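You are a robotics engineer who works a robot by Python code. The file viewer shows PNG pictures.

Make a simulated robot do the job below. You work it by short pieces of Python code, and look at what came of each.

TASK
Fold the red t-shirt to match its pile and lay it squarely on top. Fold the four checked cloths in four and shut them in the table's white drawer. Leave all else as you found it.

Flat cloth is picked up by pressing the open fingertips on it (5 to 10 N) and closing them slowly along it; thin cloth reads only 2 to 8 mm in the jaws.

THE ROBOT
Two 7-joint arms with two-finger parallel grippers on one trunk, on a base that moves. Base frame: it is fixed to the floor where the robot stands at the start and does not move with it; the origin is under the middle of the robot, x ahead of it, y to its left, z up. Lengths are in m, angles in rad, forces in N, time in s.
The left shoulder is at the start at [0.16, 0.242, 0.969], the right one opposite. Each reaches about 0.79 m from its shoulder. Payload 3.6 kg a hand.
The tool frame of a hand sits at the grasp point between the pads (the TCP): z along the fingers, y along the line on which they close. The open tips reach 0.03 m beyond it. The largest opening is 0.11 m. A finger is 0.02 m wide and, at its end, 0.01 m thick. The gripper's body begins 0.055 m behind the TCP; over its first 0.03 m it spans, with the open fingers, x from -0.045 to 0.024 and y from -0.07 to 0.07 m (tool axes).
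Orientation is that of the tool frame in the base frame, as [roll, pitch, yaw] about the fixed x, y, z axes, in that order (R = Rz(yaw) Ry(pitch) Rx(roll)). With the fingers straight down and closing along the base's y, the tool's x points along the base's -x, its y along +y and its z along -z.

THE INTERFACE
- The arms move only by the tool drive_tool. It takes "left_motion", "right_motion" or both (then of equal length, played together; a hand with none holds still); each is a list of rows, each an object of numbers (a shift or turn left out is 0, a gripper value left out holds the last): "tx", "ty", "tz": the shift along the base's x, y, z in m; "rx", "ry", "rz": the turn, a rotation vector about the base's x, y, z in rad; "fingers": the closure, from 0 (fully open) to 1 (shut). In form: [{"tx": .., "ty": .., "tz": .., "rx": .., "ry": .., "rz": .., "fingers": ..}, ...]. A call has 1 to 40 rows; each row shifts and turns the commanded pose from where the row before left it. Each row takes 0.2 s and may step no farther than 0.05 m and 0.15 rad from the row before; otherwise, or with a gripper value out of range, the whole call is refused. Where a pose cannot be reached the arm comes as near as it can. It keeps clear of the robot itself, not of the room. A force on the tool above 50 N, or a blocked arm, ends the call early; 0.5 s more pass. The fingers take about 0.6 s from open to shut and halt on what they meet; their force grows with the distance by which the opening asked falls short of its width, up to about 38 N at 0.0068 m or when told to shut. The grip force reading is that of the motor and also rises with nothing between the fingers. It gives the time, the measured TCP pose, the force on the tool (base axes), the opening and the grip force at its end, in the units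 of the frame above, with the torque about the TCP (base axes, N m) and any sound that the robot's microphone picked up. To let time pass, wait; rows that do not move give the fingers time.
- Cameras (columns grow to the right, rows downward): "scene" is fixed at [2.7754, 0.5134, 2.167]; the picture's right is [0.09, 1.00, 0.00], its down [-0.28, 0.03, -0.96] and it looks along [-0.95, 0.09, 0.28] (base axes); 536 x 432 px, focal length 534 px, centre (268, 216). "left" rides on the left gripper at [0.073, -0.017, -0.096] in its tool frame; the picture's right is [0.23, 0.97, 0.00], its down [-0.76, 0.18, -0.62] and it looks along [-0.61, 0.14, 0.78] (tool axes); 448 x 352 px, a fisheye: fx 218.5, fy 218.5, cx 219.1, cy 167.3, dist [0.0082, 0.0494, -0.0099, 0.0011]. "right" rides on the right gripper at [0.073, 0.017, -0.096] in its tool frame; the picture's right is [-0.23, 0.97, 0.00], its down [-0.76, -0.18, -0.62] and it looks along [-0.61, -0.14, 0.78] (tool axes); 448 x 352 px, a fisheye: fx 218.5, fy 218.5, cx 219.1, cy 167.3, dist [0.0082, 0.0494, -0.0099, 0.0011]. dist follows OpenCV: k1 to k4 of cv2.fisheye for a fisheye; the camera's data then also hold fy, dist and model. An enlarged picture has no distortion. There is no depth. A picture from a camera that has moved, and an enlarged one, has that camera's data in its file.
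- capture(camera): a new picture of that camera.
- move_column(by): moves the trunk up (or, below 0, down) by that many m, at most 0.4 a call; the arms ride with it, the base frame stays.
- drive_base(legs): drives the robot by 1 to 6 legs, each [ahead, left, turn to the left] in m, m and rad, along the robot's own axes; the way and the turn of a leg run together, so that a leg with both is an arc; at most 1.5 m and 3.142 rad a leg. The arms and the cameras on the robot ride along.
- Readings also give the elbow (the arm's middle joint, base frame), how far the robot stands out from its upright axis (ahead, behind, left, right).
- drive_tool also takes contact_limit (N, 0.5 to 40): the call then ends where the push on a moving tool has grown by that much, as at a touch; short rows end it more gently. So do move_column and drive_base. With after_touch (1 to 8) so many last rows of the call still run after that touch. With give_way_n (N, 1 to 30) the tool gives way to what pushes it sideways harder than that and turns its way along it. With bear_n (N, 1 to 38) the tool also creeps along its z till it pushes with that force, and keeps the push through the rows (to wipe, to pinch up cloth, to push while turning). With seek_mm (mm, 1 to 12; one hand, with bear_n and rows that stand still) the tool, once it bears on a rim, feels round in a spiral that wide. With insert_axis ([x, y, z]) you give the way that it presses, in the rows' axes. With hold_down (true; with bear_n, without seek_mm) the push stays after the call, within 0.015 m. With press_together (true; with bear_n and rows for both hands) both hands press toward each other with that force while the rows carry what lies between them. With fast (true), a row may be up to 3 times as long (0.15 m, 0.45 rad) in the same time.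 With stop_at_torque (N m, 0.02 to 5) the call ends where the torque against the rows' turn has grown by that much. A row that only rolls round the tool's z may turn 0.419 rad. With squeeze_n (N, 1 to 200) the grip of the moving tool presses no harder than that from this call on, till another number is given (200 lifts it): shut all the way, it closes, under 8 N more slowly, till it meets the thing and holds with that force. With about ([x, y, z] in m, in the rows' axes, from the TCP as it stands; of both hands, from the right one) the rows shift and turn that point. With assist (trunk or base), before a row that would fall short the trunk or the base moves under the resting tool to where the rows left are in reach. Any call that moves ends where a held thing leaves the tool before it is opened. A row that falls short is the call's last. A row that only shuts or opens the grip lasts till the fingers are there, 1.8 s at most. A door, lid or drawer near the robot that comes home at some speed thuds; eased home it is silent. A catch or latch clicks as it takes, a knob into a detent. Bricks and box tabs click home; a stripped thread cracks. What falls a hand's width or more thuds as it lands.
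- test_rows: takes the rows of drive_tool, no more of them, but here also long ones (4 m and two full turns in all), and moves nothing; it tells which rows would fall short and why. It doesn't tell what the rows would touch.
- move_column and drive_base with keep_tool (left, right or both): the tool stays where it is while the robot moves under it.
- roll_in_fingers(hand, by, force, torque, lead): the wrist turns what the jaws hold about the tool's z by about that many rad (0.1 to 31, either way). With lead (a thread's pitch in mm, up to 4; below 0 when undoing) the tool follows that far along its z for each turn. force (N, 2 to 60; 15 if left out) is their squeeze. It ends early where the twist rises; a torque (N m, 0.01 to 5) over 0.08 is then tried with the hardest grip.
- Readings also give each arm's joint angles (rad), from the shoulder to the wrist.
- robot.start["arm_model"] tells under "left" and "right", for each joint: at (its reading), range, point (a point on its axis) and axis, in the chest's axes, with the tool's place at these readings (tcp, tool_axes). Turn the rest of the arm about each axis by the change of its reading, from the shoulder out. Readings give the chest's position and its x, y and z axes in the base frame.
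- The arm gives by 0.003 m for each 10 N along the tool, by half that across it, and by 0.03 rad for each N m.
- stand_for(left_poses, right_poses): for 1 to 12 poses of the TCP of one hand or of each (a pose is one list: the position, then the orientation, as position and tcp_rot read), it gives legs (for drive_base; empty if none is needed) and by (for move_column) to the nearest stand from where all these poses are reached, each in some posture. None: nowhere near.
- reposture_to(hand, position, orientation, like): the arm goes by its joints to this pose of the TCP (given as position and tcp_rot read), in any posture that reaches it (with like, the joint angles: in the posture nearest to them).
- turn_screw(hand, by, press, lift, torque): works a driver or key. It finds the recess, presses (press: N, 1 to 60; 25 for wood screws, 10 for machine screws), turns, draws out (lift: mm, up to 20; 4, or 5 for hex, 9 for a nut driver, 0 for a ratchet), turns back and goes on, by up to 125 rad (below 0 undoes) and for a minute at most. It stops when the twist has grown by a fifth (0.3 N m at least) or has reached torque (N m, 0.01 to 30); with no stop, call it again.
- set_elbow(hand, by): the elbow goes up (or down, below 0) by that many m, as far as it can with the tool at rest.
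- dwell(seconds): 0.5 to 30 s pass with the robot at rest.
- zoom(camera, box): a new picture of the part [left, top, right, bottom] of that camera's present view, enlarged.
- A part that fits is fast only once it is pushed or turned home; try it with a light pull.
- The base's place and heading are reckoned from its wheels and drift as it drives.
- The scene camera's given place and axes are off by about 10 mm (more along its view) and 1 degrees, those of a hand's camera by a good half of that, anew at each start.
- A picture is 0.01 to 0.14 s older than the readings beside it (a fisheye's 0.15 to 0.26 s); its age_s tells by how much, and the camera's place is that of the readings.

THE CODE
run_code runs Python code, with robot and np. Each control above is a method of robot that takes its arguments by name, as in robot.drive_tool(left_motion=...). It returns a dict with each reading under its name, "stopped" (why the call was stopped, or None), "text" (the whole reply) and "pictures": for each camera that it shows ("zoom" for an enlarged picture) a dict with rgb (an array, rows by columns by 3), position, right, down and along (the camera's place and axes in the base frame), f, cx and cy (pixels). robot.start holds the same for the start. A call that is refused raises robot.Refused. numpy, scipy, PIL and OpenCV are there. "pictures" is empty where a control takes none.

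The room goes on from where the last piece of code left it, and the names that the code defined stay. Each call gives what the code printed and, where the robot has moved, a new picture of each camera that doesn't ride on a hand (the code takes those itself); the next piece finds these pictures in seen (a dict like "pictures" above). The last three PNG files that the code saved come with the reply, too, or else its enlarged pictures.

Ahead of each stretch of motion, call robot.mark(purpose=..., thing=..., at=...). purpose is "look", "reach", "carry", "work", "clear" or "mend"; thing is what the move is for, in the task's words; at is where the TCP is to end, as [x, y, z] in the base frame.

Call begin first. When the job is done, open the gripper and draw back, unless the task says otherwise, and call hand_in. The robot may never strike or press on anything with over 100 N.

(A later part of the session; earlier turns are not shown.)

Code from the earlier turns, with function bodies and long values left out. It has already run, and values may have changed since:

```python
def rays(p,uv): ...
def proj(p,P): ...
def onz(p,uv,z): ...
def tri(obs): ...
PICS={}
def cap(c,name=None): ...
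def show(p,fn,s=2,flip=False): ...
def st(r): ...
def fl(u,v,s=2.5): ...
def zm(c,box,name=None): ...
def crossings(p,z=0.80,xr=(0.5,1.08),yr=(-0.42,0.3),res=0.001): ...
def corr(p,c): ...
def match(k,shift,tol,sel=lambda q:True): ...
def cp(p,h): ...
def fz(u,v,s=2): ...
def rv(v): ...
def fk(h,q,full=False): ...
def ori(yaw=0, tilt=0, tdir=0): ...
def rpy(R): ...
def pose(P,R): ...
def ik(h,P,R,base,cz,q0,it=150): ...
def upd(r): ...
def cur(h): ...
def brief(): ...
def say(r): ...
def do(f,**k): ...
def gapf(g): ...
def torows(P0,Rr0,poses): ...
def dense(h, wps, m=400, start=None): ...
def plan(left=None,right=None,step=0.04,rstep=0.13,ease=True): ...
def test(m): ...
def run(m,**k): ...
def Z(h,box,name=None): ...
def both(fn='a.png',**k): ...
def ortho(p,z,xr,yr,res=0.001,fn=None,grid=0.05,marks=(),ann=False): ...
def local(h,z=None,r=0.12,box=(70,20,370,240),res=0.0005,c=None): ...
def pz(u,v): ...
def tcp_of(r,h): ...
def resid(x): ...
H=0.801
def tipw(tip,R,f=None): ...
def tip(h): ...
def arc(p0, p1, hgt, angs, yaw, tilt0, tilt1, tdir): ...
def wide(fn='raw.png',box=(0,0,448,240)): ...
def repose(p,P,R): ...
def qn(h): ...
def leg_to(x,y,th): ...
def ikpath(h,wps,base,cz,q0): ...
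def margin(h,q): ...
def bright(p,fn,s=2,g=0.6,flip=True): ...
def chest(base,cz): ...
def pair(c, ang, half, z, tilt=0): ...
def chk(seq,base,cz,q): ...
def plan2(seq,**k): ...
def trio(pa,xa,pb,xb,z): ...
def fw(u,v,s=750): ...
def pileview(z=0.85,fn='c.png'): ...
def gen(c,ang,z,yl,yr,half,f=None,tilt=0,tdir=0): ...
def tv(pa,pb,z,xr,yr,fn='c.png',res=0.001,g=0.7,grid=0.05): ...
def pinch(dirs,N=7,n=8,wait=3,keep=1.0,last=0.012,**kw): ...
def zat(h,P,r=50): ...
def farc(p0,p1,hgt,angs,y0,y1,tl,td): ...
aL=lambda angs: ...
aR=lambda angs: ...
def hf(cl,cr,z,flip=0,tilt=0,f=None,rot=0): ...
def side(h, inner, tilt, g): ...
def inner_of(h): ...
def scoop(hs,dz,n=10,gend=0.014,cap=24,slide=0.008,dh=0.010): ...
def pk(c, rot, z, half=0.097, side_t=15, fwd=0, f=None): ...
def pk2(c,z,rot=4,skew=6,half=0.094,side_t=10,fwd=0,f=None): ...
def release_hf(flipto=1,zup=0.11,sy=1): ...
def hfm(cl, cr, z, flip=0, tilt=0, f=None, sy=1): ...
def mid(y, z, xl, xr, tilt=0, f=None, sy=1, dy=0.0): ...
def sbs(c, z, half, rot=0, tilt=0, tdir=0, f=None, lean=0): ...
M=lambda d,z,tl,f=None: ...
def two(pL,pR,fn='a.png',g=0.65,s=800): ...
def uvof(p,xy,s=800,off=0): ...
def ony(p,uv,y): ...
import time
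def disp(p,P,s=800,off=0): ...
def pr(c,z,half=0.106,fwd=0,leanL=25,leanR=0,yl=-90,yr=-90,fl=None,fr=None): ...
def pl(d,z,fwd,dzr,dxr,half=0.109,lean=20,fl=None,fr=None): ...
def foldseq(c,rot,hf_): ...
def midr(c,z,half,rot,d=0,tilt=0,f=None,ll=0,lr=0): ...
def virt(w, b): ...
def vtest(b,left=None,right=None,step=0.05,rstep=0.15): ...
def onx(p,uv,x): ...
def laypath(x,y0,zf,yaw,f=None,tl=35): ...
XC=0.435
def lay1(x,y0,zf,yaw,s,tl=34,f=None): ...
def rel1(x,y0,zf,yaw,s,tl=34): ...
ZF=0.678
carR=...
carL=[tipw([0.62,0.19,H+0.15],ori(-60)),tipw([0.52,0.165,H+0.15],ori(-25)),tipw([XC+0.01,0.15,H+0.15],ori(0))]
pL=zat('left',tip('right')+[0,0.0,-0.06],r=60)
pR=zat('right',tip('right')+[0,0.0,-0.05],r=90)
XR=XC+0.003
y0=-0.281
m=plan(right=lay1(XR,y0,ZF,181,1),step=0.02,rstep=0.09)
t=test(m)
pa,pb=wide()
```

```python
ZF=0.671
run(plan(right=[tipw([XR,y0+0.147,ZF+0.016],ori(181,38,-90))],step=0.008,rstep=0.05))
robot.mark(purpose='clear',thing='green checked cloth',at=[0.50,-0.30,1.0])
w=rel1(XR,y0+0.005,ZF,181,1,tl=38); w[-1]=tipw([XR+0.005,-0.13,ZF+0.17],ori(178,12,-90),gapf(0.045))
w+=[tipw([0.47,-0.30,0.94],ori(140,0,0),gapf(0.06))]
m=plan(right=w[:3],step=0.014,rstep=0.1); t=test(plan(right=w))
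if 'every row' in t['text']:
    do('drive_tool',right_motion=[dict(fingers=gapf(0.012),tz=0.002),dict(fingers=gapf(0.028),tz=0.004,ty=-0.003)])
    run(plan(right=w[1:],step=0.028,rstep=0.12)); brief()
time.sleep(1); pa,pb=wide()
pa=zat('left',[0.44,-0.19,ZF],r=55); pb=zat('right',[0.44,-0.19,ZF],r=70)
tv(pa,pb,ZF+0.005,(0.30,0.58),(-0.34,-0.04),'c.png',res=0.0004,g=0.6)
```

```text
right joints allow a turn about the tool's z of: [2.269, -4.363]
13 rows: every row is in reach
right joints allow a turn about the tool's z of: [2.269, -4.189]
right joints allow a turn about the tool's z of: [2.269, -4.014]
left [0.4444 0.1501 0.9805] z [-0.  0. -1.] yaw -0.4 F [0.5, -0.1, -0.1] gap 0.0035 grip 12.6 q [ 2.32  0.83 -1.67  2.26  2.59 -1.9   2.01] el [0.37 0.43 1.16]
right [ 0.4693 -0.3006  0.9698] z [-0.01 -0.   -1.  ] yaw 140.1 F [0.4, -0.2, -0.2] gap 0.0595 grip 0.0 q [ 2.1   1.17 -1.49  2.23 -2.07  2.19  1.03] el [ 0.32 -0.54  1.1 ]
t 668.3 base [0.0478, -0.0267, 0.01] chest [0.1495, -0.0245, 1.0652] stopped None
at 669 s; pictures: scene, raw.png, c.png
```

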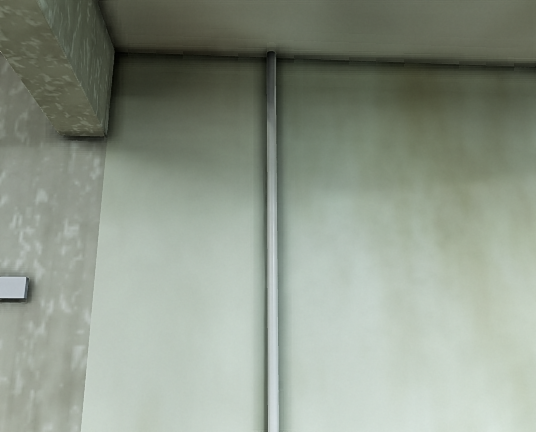

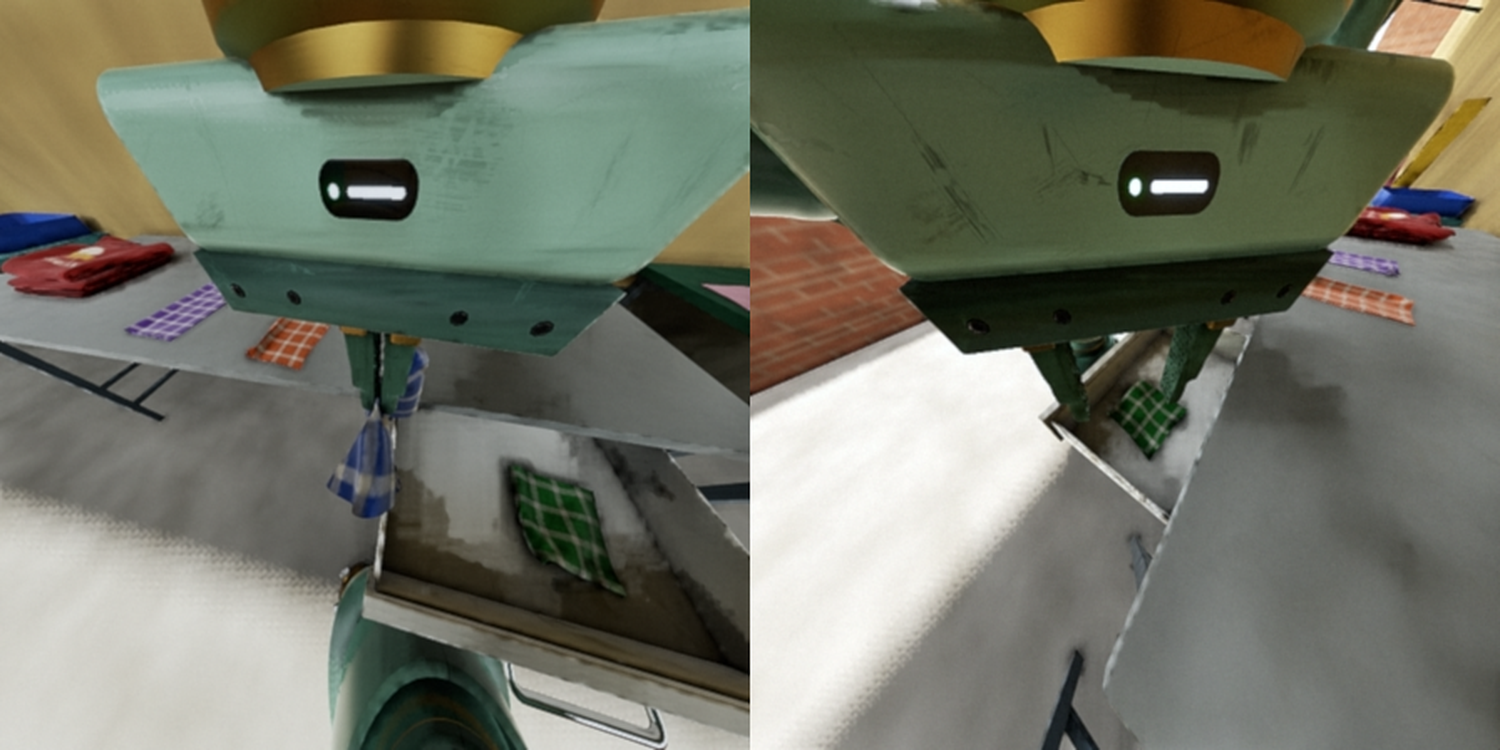

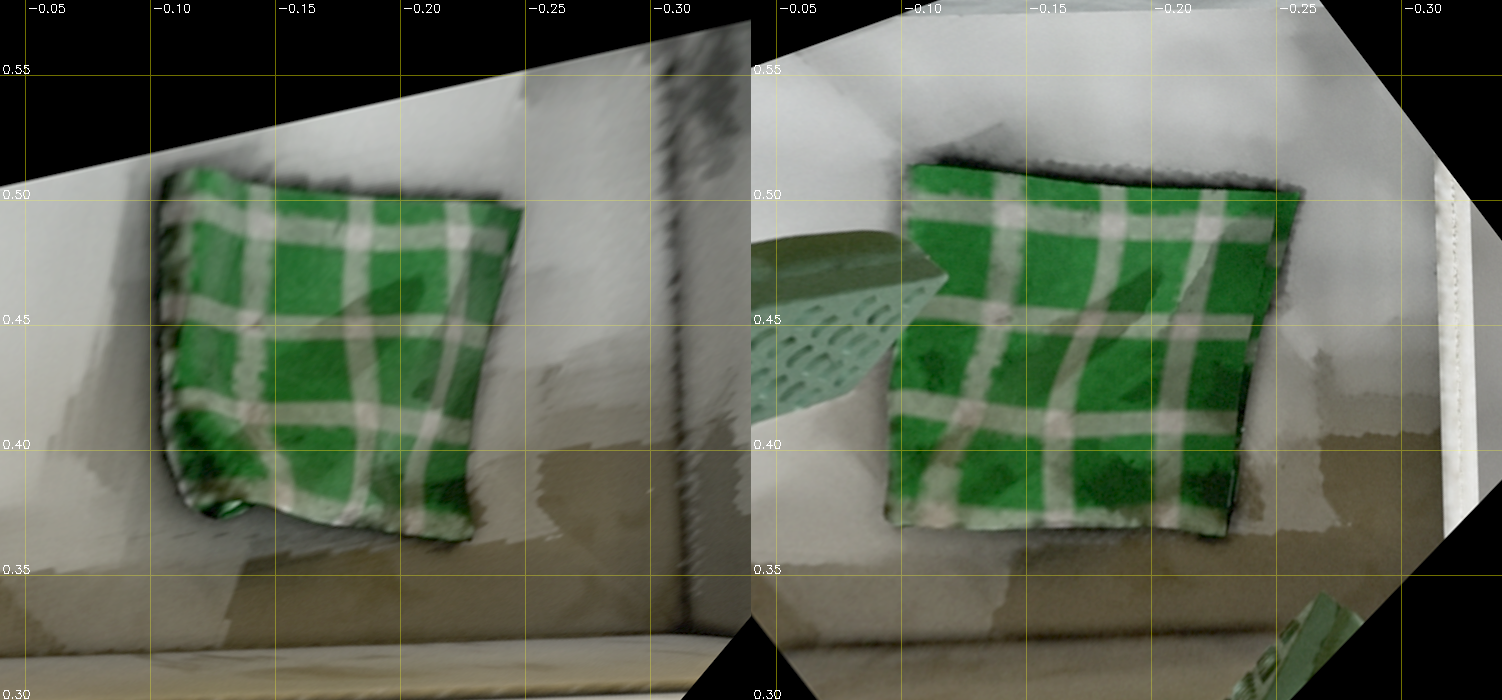

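```python
robot.mark(purpose='carry',thing='blue checked cloth, into the drawer',at=[XC,-0.05,ZF+0.04])
m=plan(left=[tipw([XC+0.003,0.09,H+0.11],ori(1)),tipw([XC,0.083,ZF+0.16],ori(1))],step=0.025); t=test(m)
if 'every row' in t['text']: run(m); brief()
time.sleep(1); pa,pb=wide()
pL=zat('left',tip('left')+[0,0.0,-0.05],r=90); bright(pL,'a.png',s=1.8)
```

```text
8 rows: every row is in reach
left joints allow a turn about the tool's z of: [5.934, -1.571]
left [0.4354 0.0825 0.8611] z [ 0. -0. -1.] yaw 0.9 F [0.6, -0.1, 0.0] gap 0.0035 grip 12.6 q [ 2.02  0.58 -1.76  2.29  2.11 -1.68  2.21] el [0.44 0.37 1.1 ]
right [ 0.4695 -0.3005  0.9699] z [-0. -0. -1.] yaw 140.2 F [0.6, -1.2, -0.4] gap 0.0595 grip 0.1 q [ 2.11  1.17 -1.49  2.23 -2.07  2.2   1.03] el [ 0.32 -0.54  1.1 ]
t 671.3 base [0.0478, -0.0267, 0.01] chest [0.1497, -0.0246, 1.0649] stopped None
at 672 s; pictures: scene, raw.png, a.png
```

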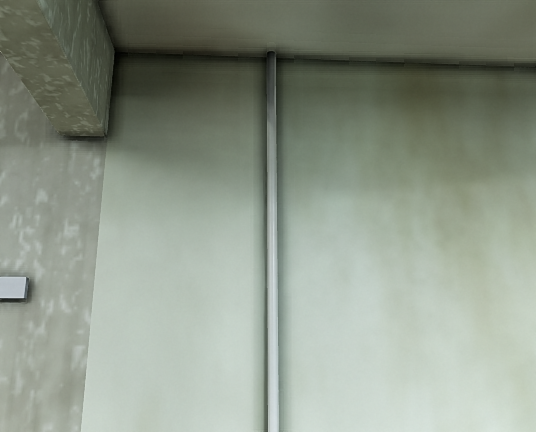

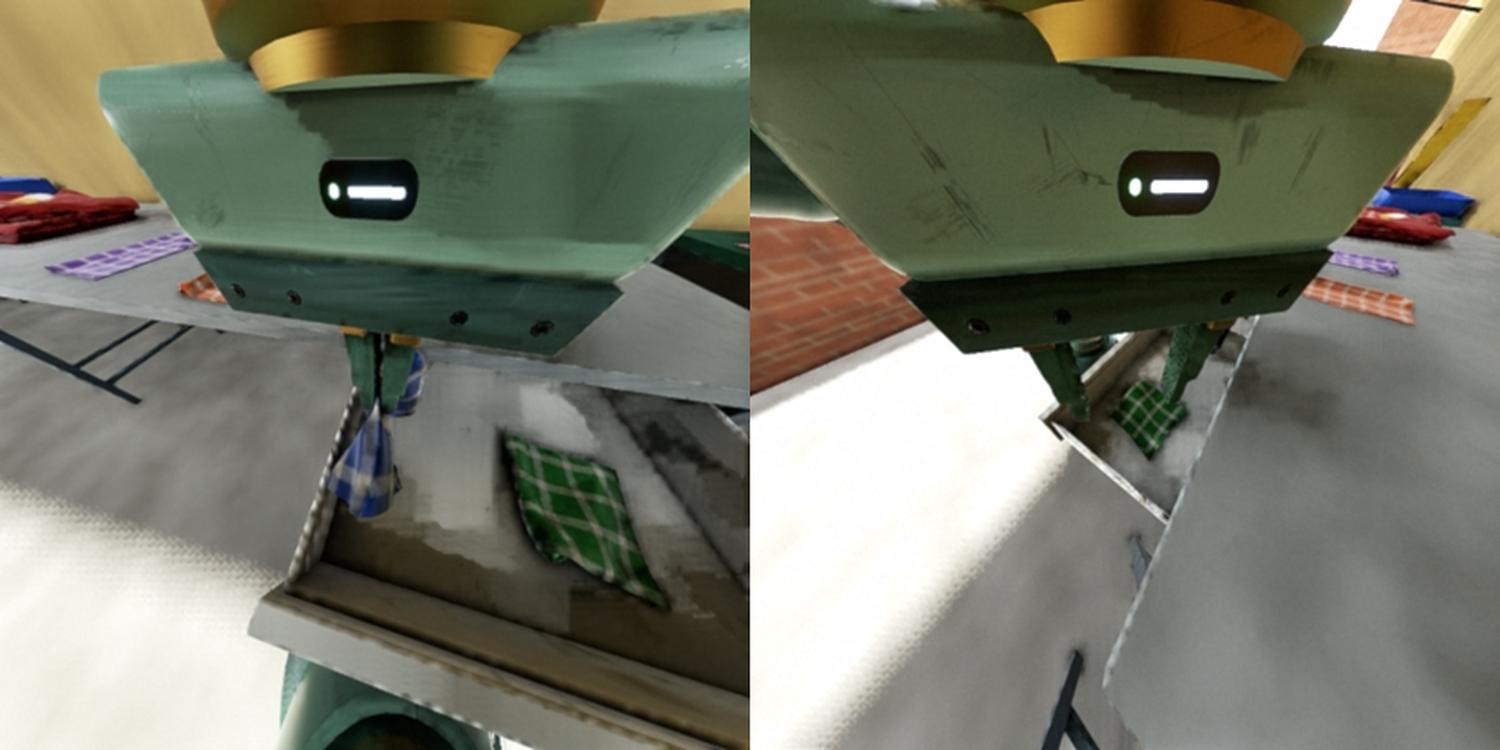

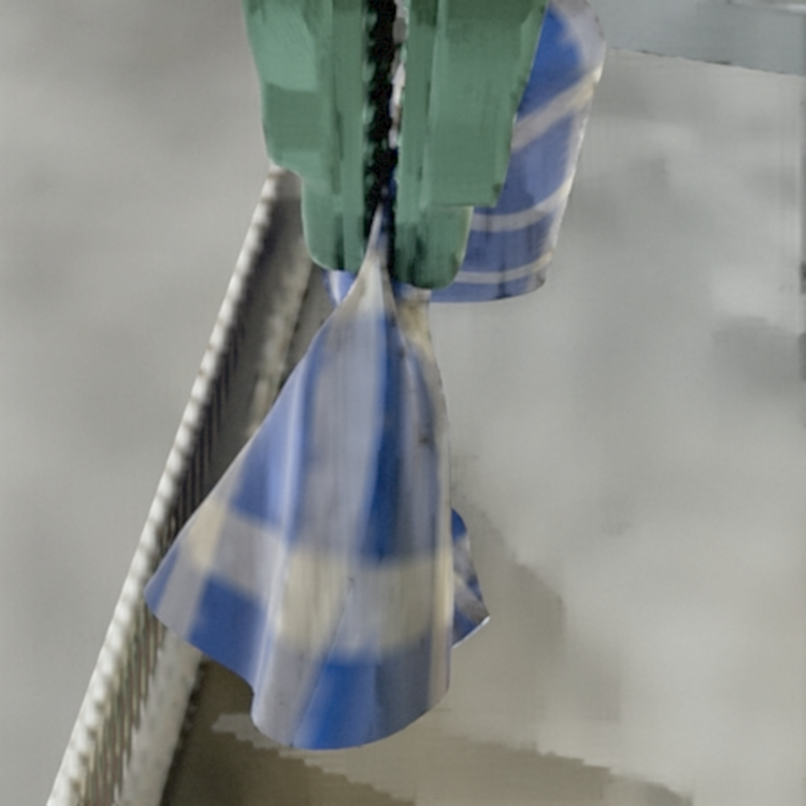

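```python
def lay2(x,y0,zf,yaw,s,tl=38,de=0.138):
    return [tipw([x,y0+s*d*de/0.138,zf+z],ori(yaw,t_,-90*s),None) for d,z,t_ in((0,0.143,0),(0.032,0.12,6),(0.07,0.09,15),(0.103,0.057,25),(0.127,0.03,33),(0.138,0.016,tl))]
y0=0.085
m=plan(left=lay2(XC,y0,ZF,1,-1),step=0.02,rstep=0.09); t=test(m)
if 'every row' in t['text']: run(m); brief()
time.sleep(1); pa,pb=wide()
tv(pa,pb,ZF+0.005,(0.30,0.58),(-0.16,0.16),'c.png',res=0.00045,g=0.6)
```

```text
13 rows: every row is in reach
left joints allow a turn about the tool's z of: [5.934, -0.524]
left [ 0.4339 -0.0711  0.7112] z [ 0.    0.62 -0.79] yaw 1.7 F [0.5, 0.1, -0.7] gap 0.0035 grip 12.8 q [ 1.64 -0.41 -2.06  1.22  2.38 -2.24  2.5 ] el [0.43 0.07 0.99]
right [ 0.4693 -0.3006  0.97  ] z [-0. -0. -1.] yaw 140.2 F [0.1, -1.1, -0.4] gap 0.0595 grip 0.1 q [ 2.1   1.17 -1.49  2.23 -2.07  2.2   1.03] el [ 0.32 -0.54  1.1 ]
t 675.2 base [0.0478, -0.0267, 0.01] chest [0.1493, -0.0248, 1.0652] stopped None
at 675 s; pictures: scene, raw.png, c.png
```

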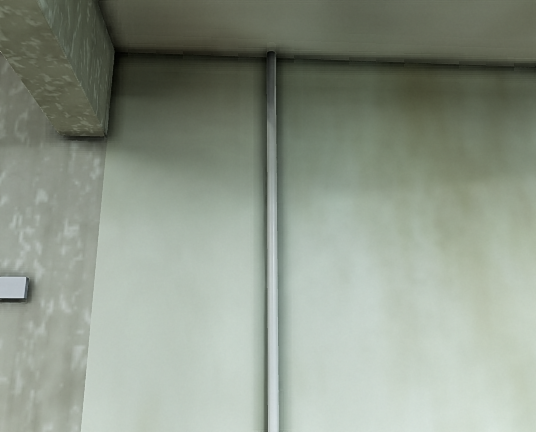

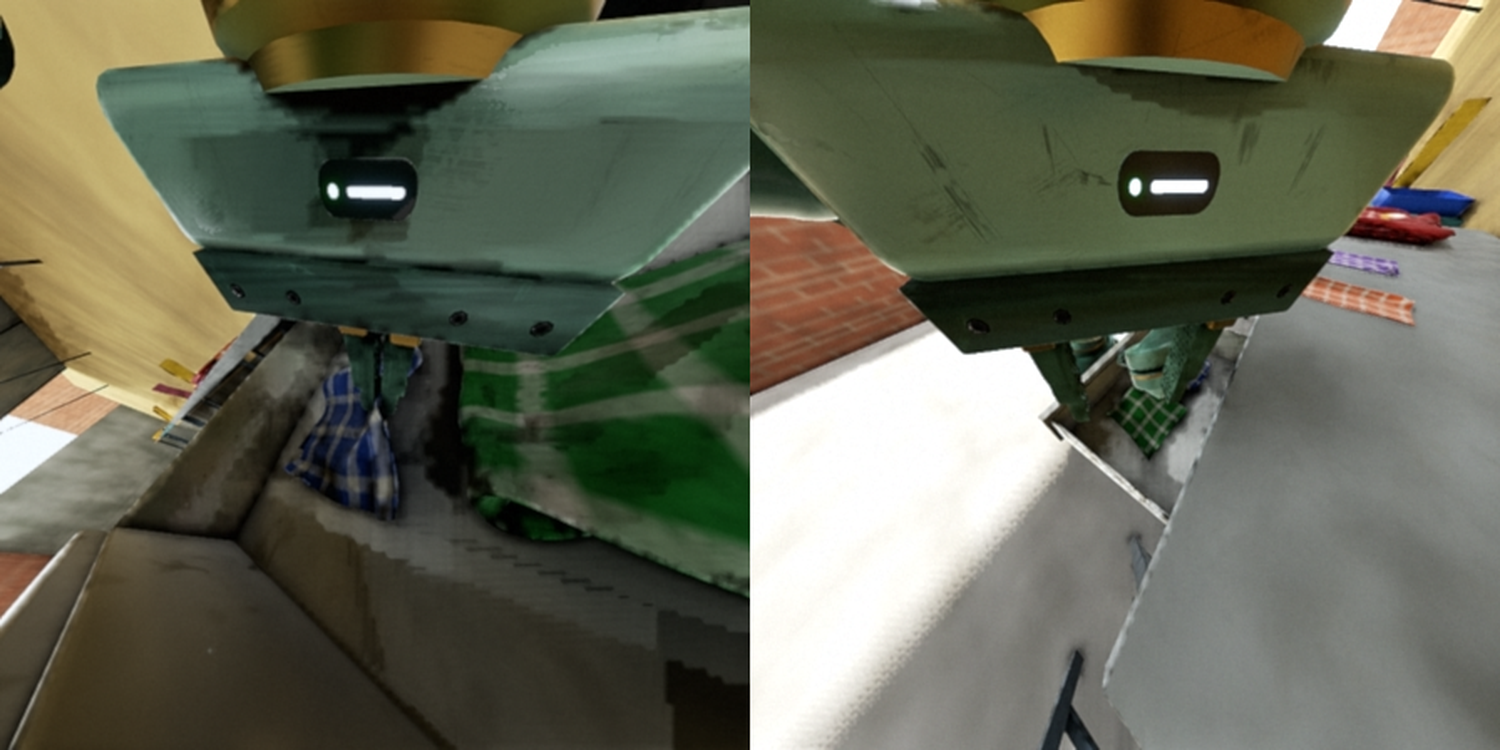

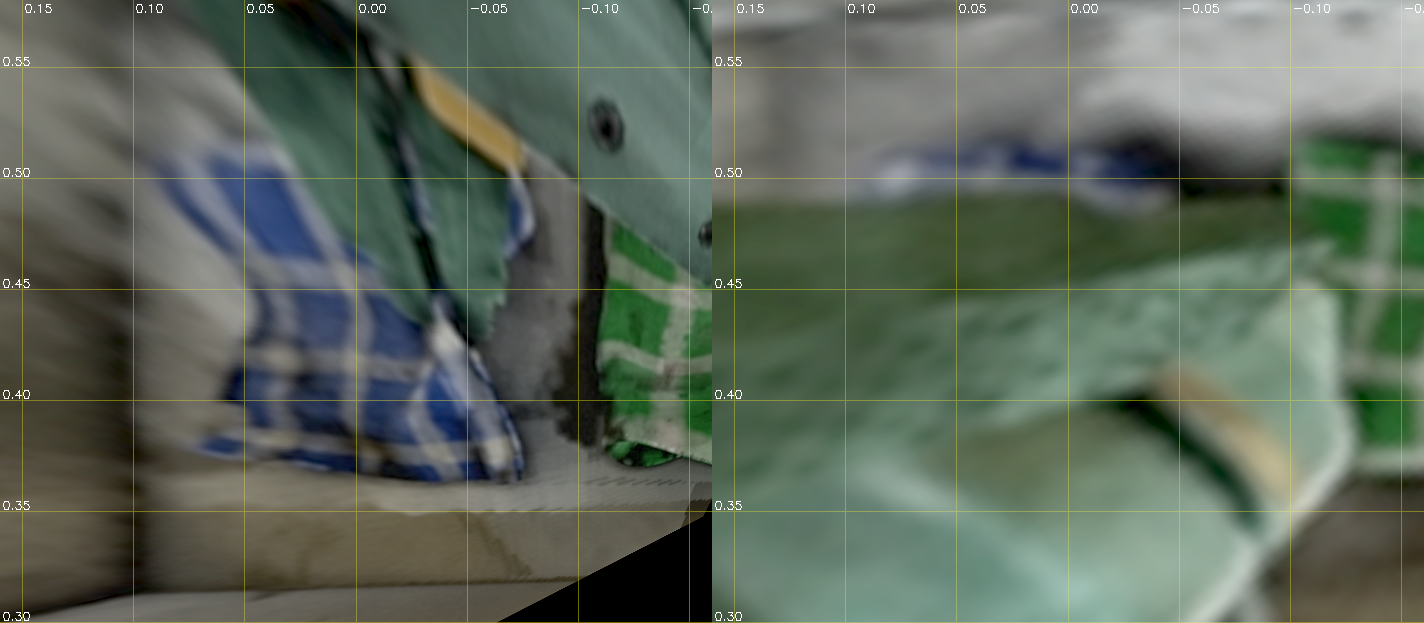

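```python
robot.mark(purpose='clear',thing='blue checked cloth',at=[0.60,0.2,1.0])
f=gapf(0.028); s=-1
w=[tipw([XC,y0+s*d,ZF+z],ori(1,t_,-90*s),f_) for d,z,t_,f_ in((0.152,0.03,35,f),(0.172,0.055,25,f),(0.15,0.16,10,gapf(0.045)))]+[tipw([0.47,0.03,0.95],ori(-35,0,0),gapf(0.06))]
t=test(plan(left=w))
if 'every row' in t['text']:
    do('drive_tool',left_motion=[dict(fingers=gapf(0.012),tz=0.002),dict(fingers=gapf(0.028),tz=0.004,ty=0.003)])
    run(plan(left=w,step=0.028,rstep=0.12)); brief()
time.sleep(1); pa,pb=wide()
pa=zat('left',[0.44,0.0,ZF],r=70); pb=zat('right',[0.44,-0.1,ZF],r=70)
tv(pa,None,ZF+0.005,(0.30,0.58),(-0.2,0.16),'c.png',res=0.0004,g=0.6)
```

```text
12 rows: every row is in reach
left joints allow a turn about the tool's z of: [5.934, -0.524]
left joints allow a turn about the tool's z of: [5.236, -2.094]
left [0.4698 0.0303 0.9793] z [-0.  0. -1.] yaw -34.8 F [0.3, -0.2, 0.1] gap 0.0595 grip 0.1 q [ 1.94  0.38 -1.3   2.    2.61 -2.28  1.86] el [0.46 0.31 1.1 ]
right [ 0.4695 -0.3007  0.9698] z [-0.01 -0.   -1.  ] yaw 140.2 F [0.4, -1.0, -0.2] gap 0.0595 grip 0.1 q [ 2.1   1.17 -1.49  2.23 -2.07  2.19  1.03] el [ 0.32 -0.54  1.1 ]
t 679.4 base [0.0478, -0.0267, 0.01] chest [0.1493, -0.0248, 1.066] stopped None
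at 679 s; pictures: scene, raw.png, c.png
```

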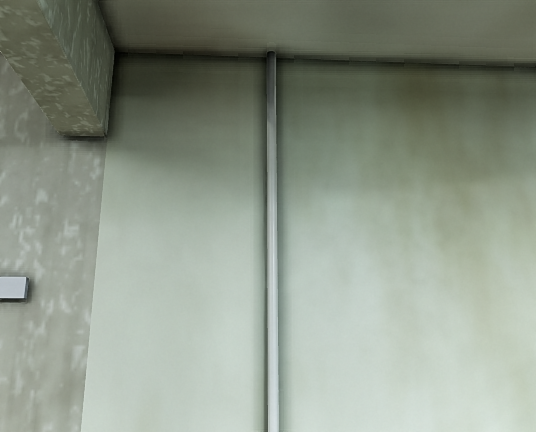

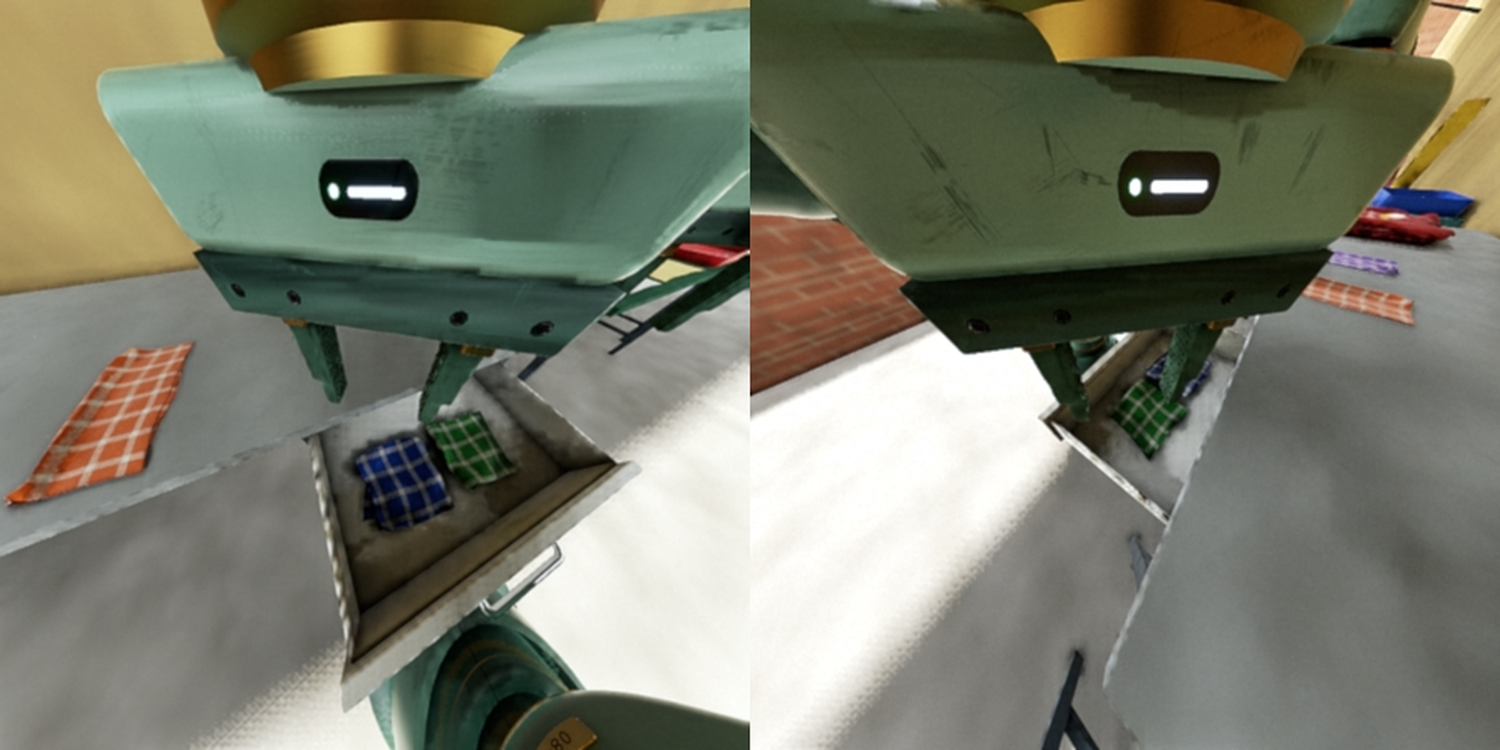

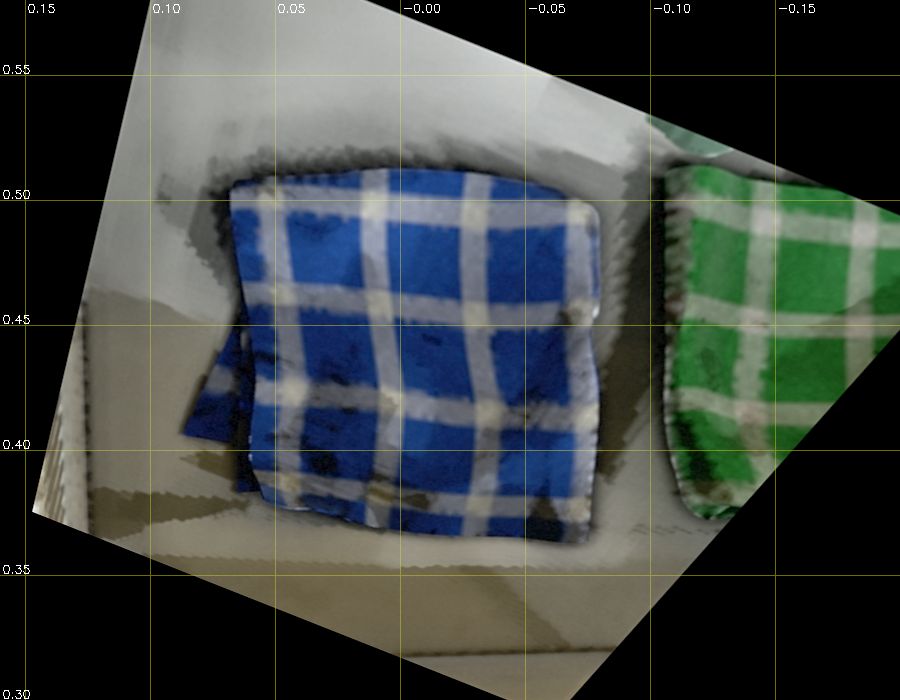

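```python
pL=zat('left',[0.43,0.01,ZF+0.01],r=40); bright(pL,'a.png',s=2.2,g=0.55)
pR=zat('right',[0.44,-0.12,ZF+0.01],r=40); bright(pR,'b.png',s=1.8,g=0.55)
```

```text
at 679 s; pictures: a.png, b.png
```

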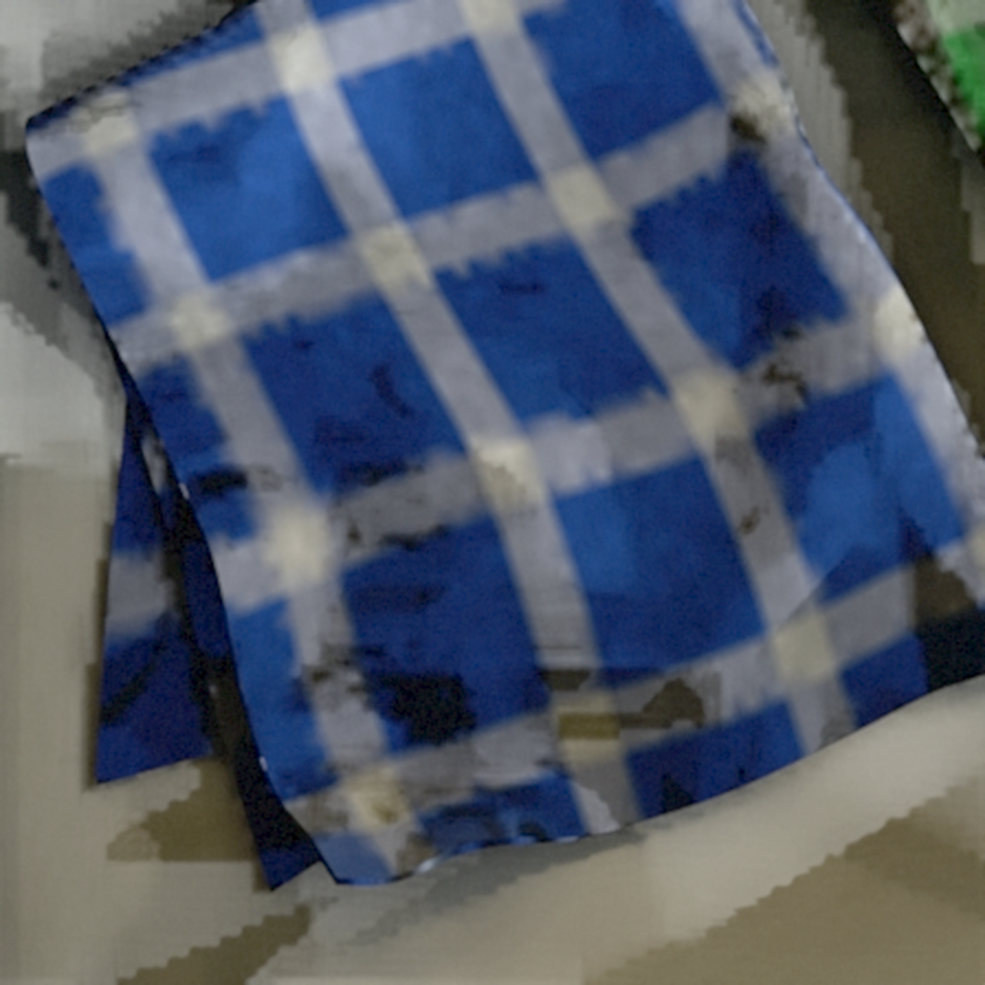

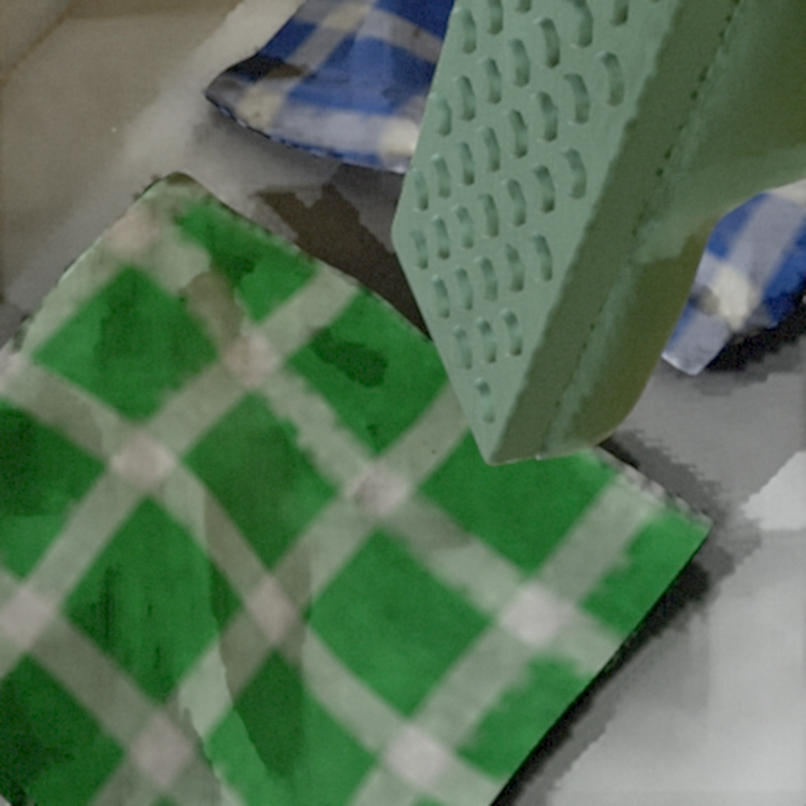

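```python
robot.mark(purpose='reach',thing='orange and purple checked cloths, their middles',at=[0.71,0.58,H+0.036])
do('drive_base',legs=[leg_to(0.05,0.52,0.015)]); brief()
time.sleep(0.5); pa,pb=wide()
tv(pa,pb,H,(0.48,0.92),(0.25,0.95),'c.png',res=0.0008,g=0.9)
```

```text
left [0.4683 0.583  0.9795] z [-0.  0. -1.] yaw -33.6 F [0.7, -0.3, -0.2] gap 0.0595 grip 0.0 q [ 1.94  0.38 -1.3   2.    2.61 -2.28  1.86] el [0.45 0.86 1.1 ]
right [0.4753 0.2526 0.9695] z [-0.01 -0.   -1.  ] yaw 141.4 F [0.7, -0.9, -0.6] gap 0.0595 grip 0.1 q [ 2.1   1.16 -1.49  2.23 -2.07  2.19  1.03] el [0.33 0.01 1.1 ]
t 682.6 base [0.0488, 0.5182, 0.036] chest [0.1491, 0.5212, 1.066] stopped None
at 683 s; pictures: scene, raw.png, c.png
```

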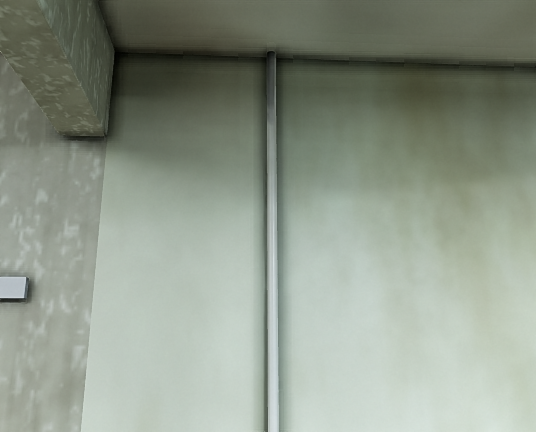

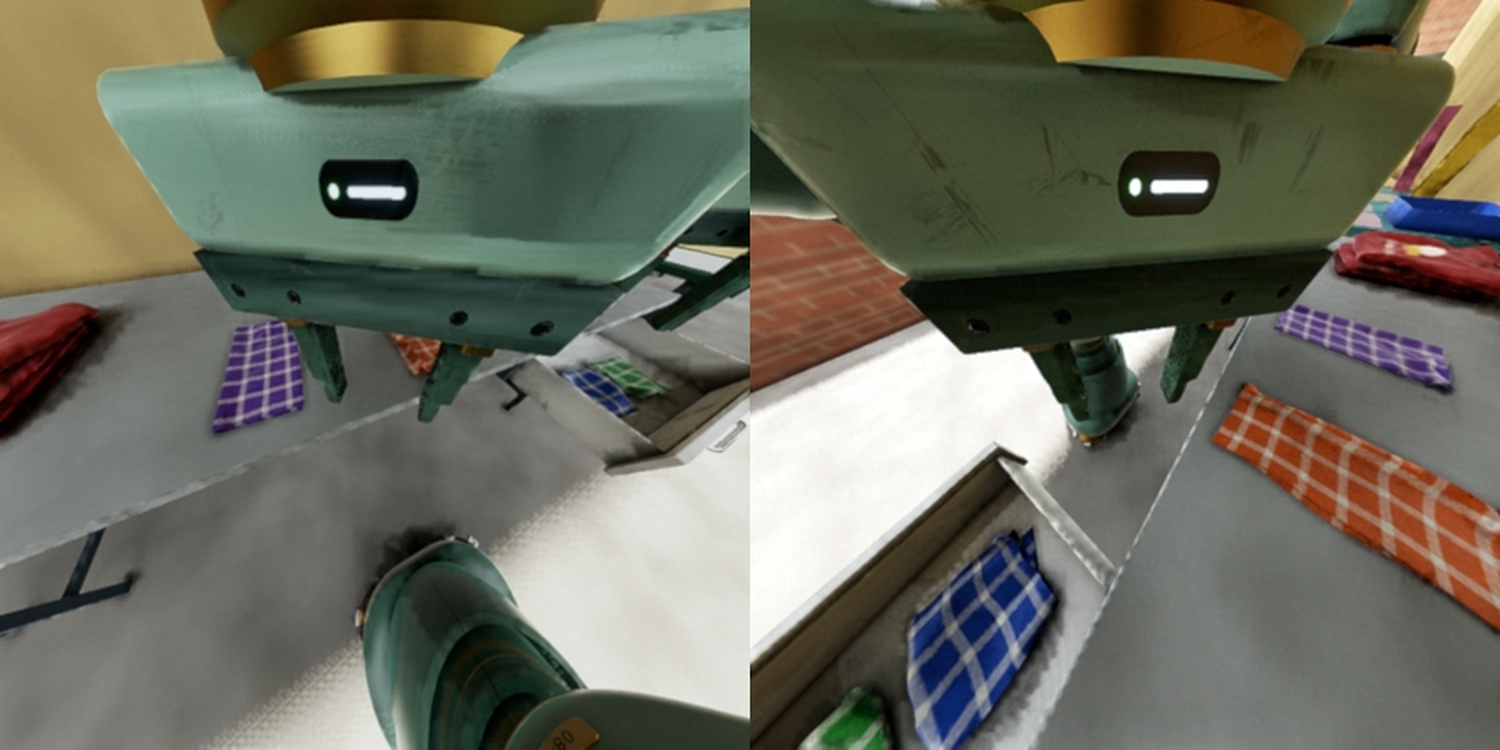

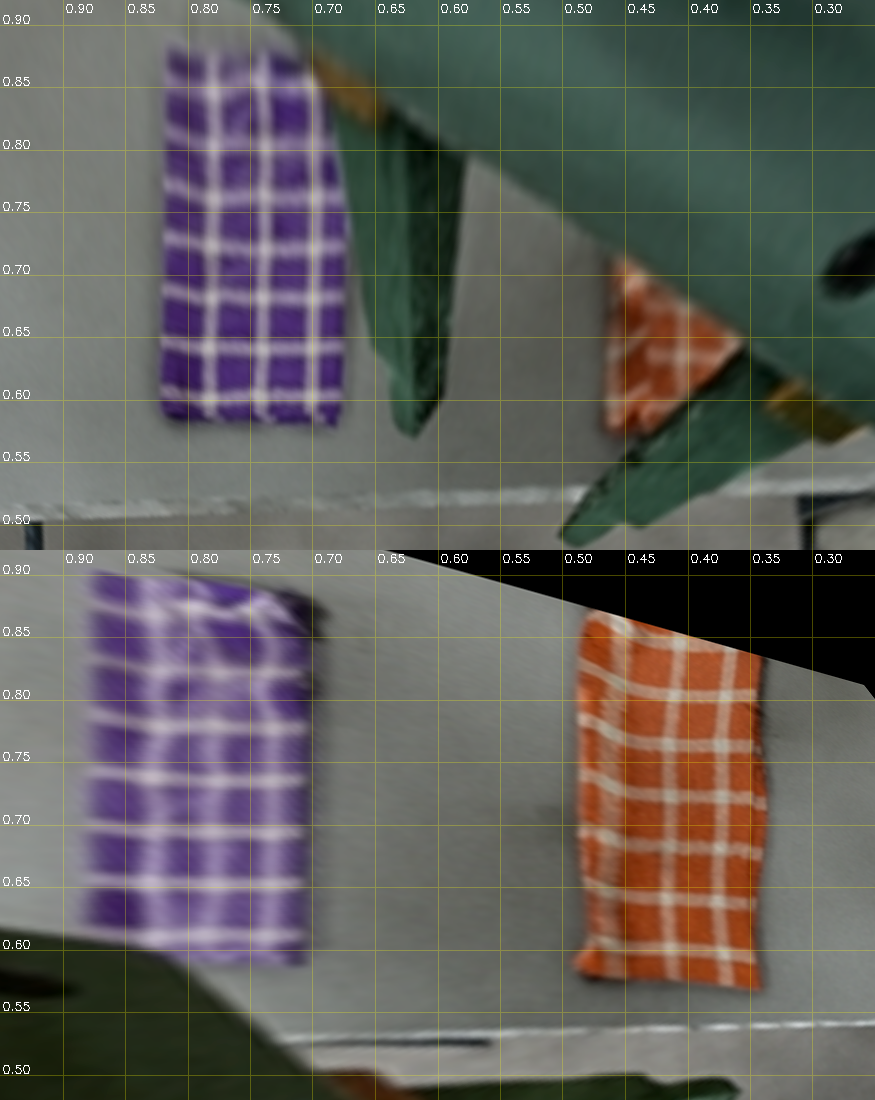

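```python
pR=zat('right',[0.46,0.03,ZF+0.01],r=50); bright(pR,'b.png',s=2,g=0.55); PICS['blue_side']=pR
f=gapf(0.064)
m=plan(left=[tipw([0.64,0.70,H+0.12],ori(-70),f),tipw([0.72,0.745,H+0.028],ori(-90),f)],right=[tipw([0.63,0.36,H+0.12],ori(110),f),tipw([0.712,0.407,H+0.03],ori(89),f)],step=0.035); t=test(m)
if 'every row' in t['text']: run(m); brief()
time.sleep(0.5); pa,pb=both('a.png',r=0.16,res=0.0005,box=(20,10,428,240))
```

```text
12 rows: every row is in reach
left joints allow a turn about the tool's z of: [2.793, -3.316] | right joints allow a turn about the tool's z of: [1.396, -4.712]
left [0.72   0.746  0.8584] z [-0.  0. -1.] yaw -90.1 F [0.4, 0.2, 0.0] gap 0.0626 grip 0.0 q [ 1.56  0.3  -0.92  0.94  1.85 -2.32 -0.28] el [0.45 0.84 0.99]
right [0.712  0.4078 0.8612] z [-0. -0. -1.] yaw 89.2 F [0.3, -0.3, -0.2] gap 0.0626 grip 0.1 q [ 1.79  0.29 -1.48  1.03 -2.3   1.96  1.71] el [0.48 0.23 1.05]
t 685.4 base [0.0487, 0.5178, 0.036] chest [0.1492, 0.5217, 1.066] stopped None
at 685 s; pictures: scene, b.png, a.png, raw.png
```

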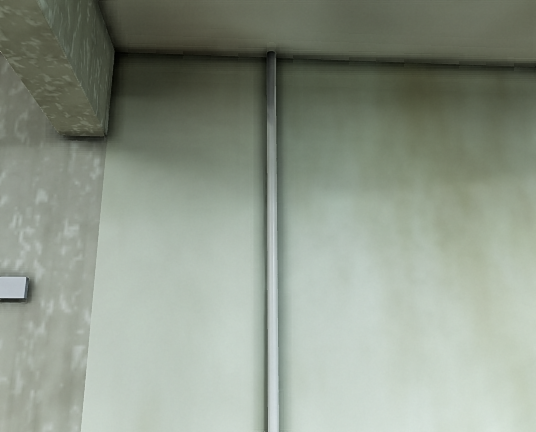

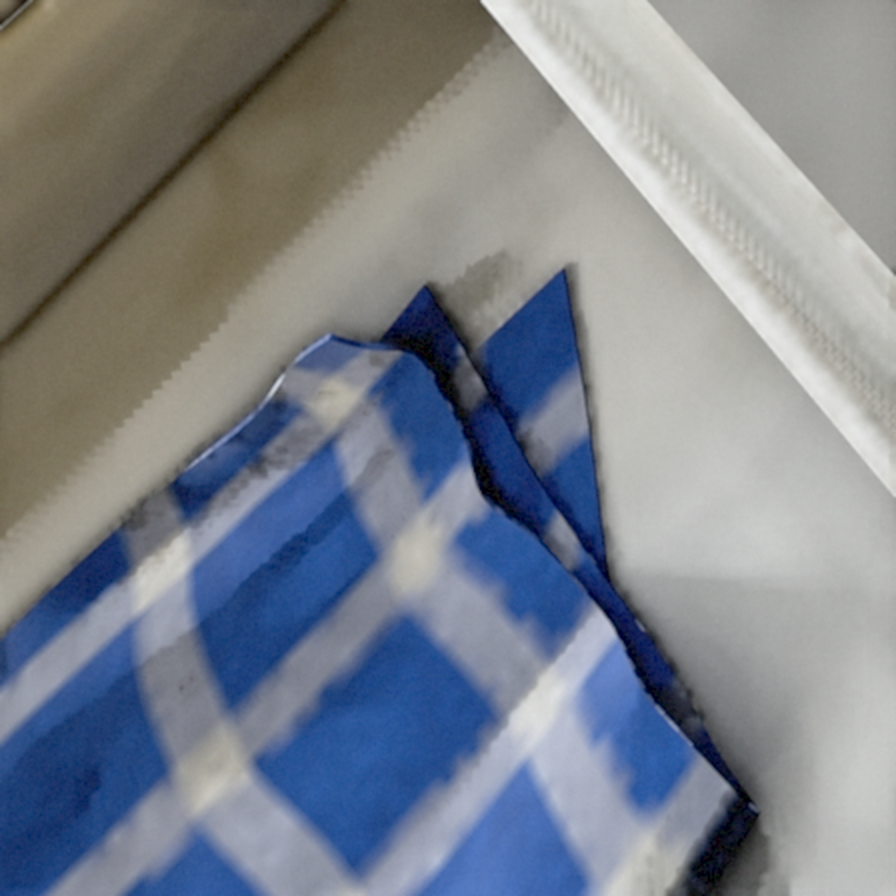

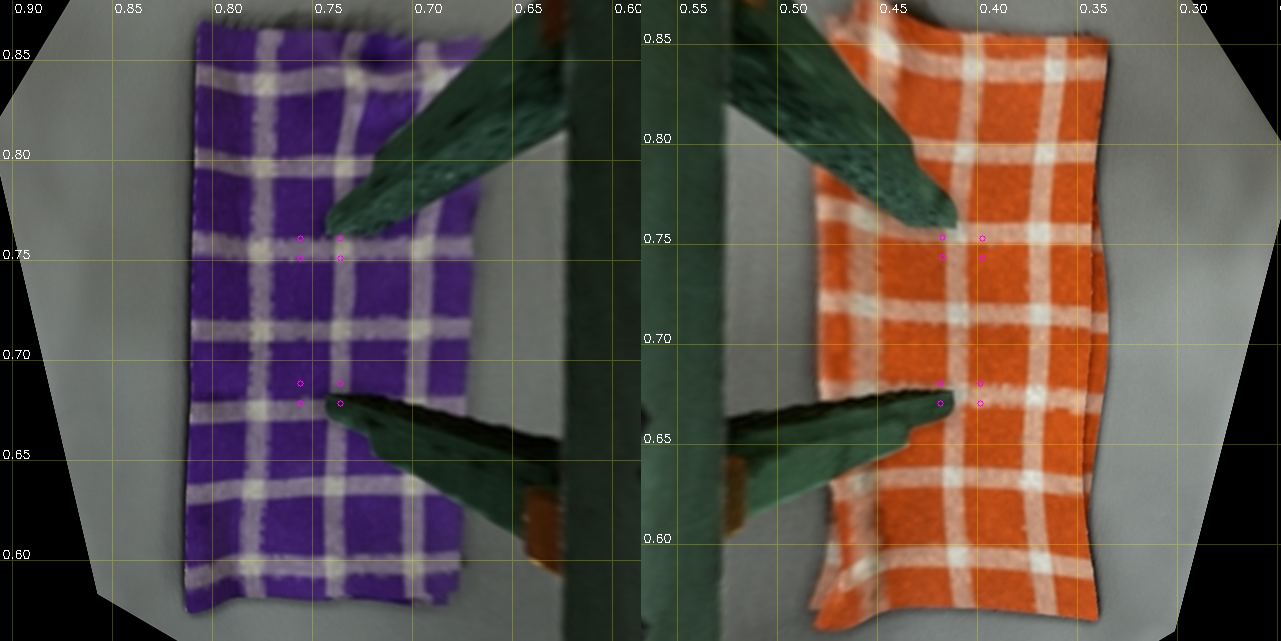

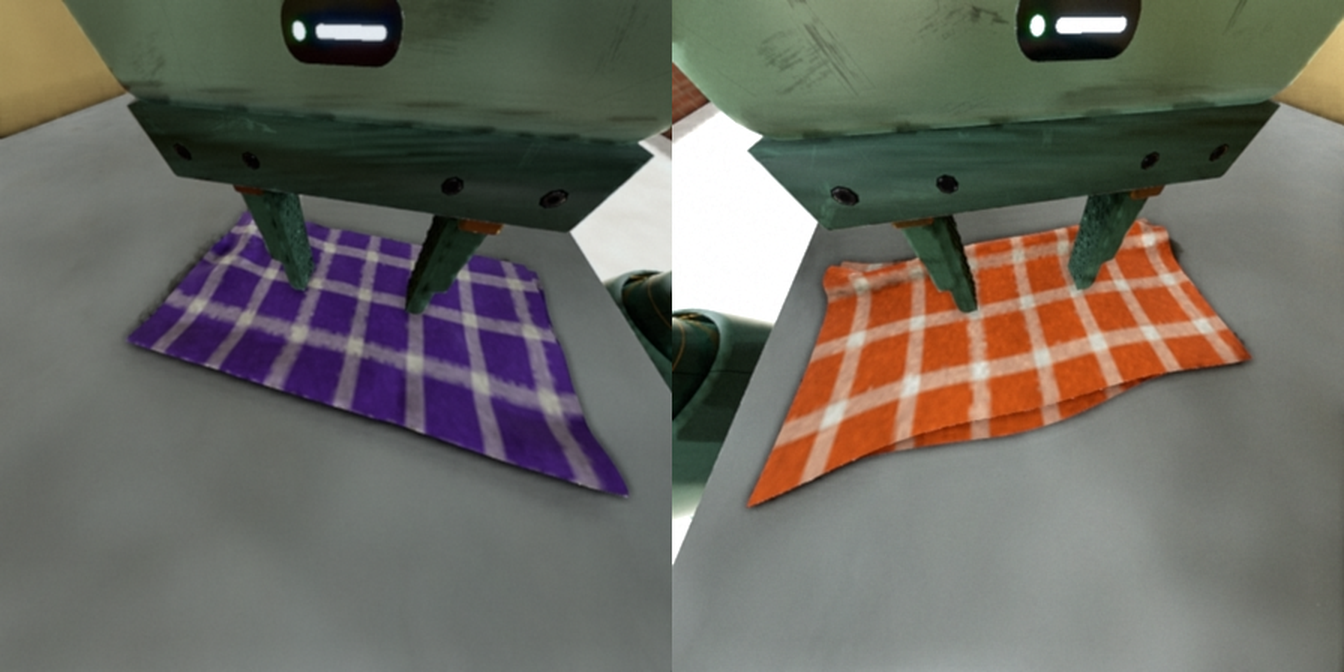

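```python
run(plan(left=[tipw([0.721,0.745,H+0.006],ori(-91))],right=[tipw([0.711,0.411,H+0.008],ori(88.5))],step=0.012))
rows=[{},{}]+[dict(fingers=gapf(g)) for g in np.linspace(0.056,0.016,7)]+[dict(fingers=1.0),dict(fingers=1.0),dict(fingers=1.0)]
r=do('drive_tool',left_motion=rows,right_motion=rows,bear_n=7); brief()
time.sleep(0.5); pa,pb=both('a.png',r=0.16,res=0.0005,box=(20,10,428,240))
```

```text
left joints allow a turn about the tool's z of: [2.618, -3.491] | right joints allow a turn about the tool's z of: [1.396, -4.887]
left joints allow a turn about the tool's z of: [2.618, -3.491] | right joints allow a turn about the tool's z of: [1.396, -4.887]
left [0.7207 0.7443 0.8339] z [ 0.01 -0.   -1.  ] yaw -91.0 F [-0.3, 0.0, 7.0] gap 0.0058 grip 4.3 q [ 1.52  0.29 -0.91  0.93  1.76 -2.23 -0.36] el [0.45 0.84 0.98]
right [0.7101 0.4107 0.8365] z [ 0.01  0.   -1.  ] yaw 88.4 F [0.3, -0.8, 5.9] gap 0.0034 grip 16.6 q [ 1.74  0.29 -1.47  1.04 -2.31  1.91  1.76] el [0.48 0.23 1.03]
t 694.3 base [0.0488, 0.5178, 0.036] chest [0.1477, 0.5215, 1.0661] stopped None
at 694 s; pictures: scene, a.png, raw.png
```

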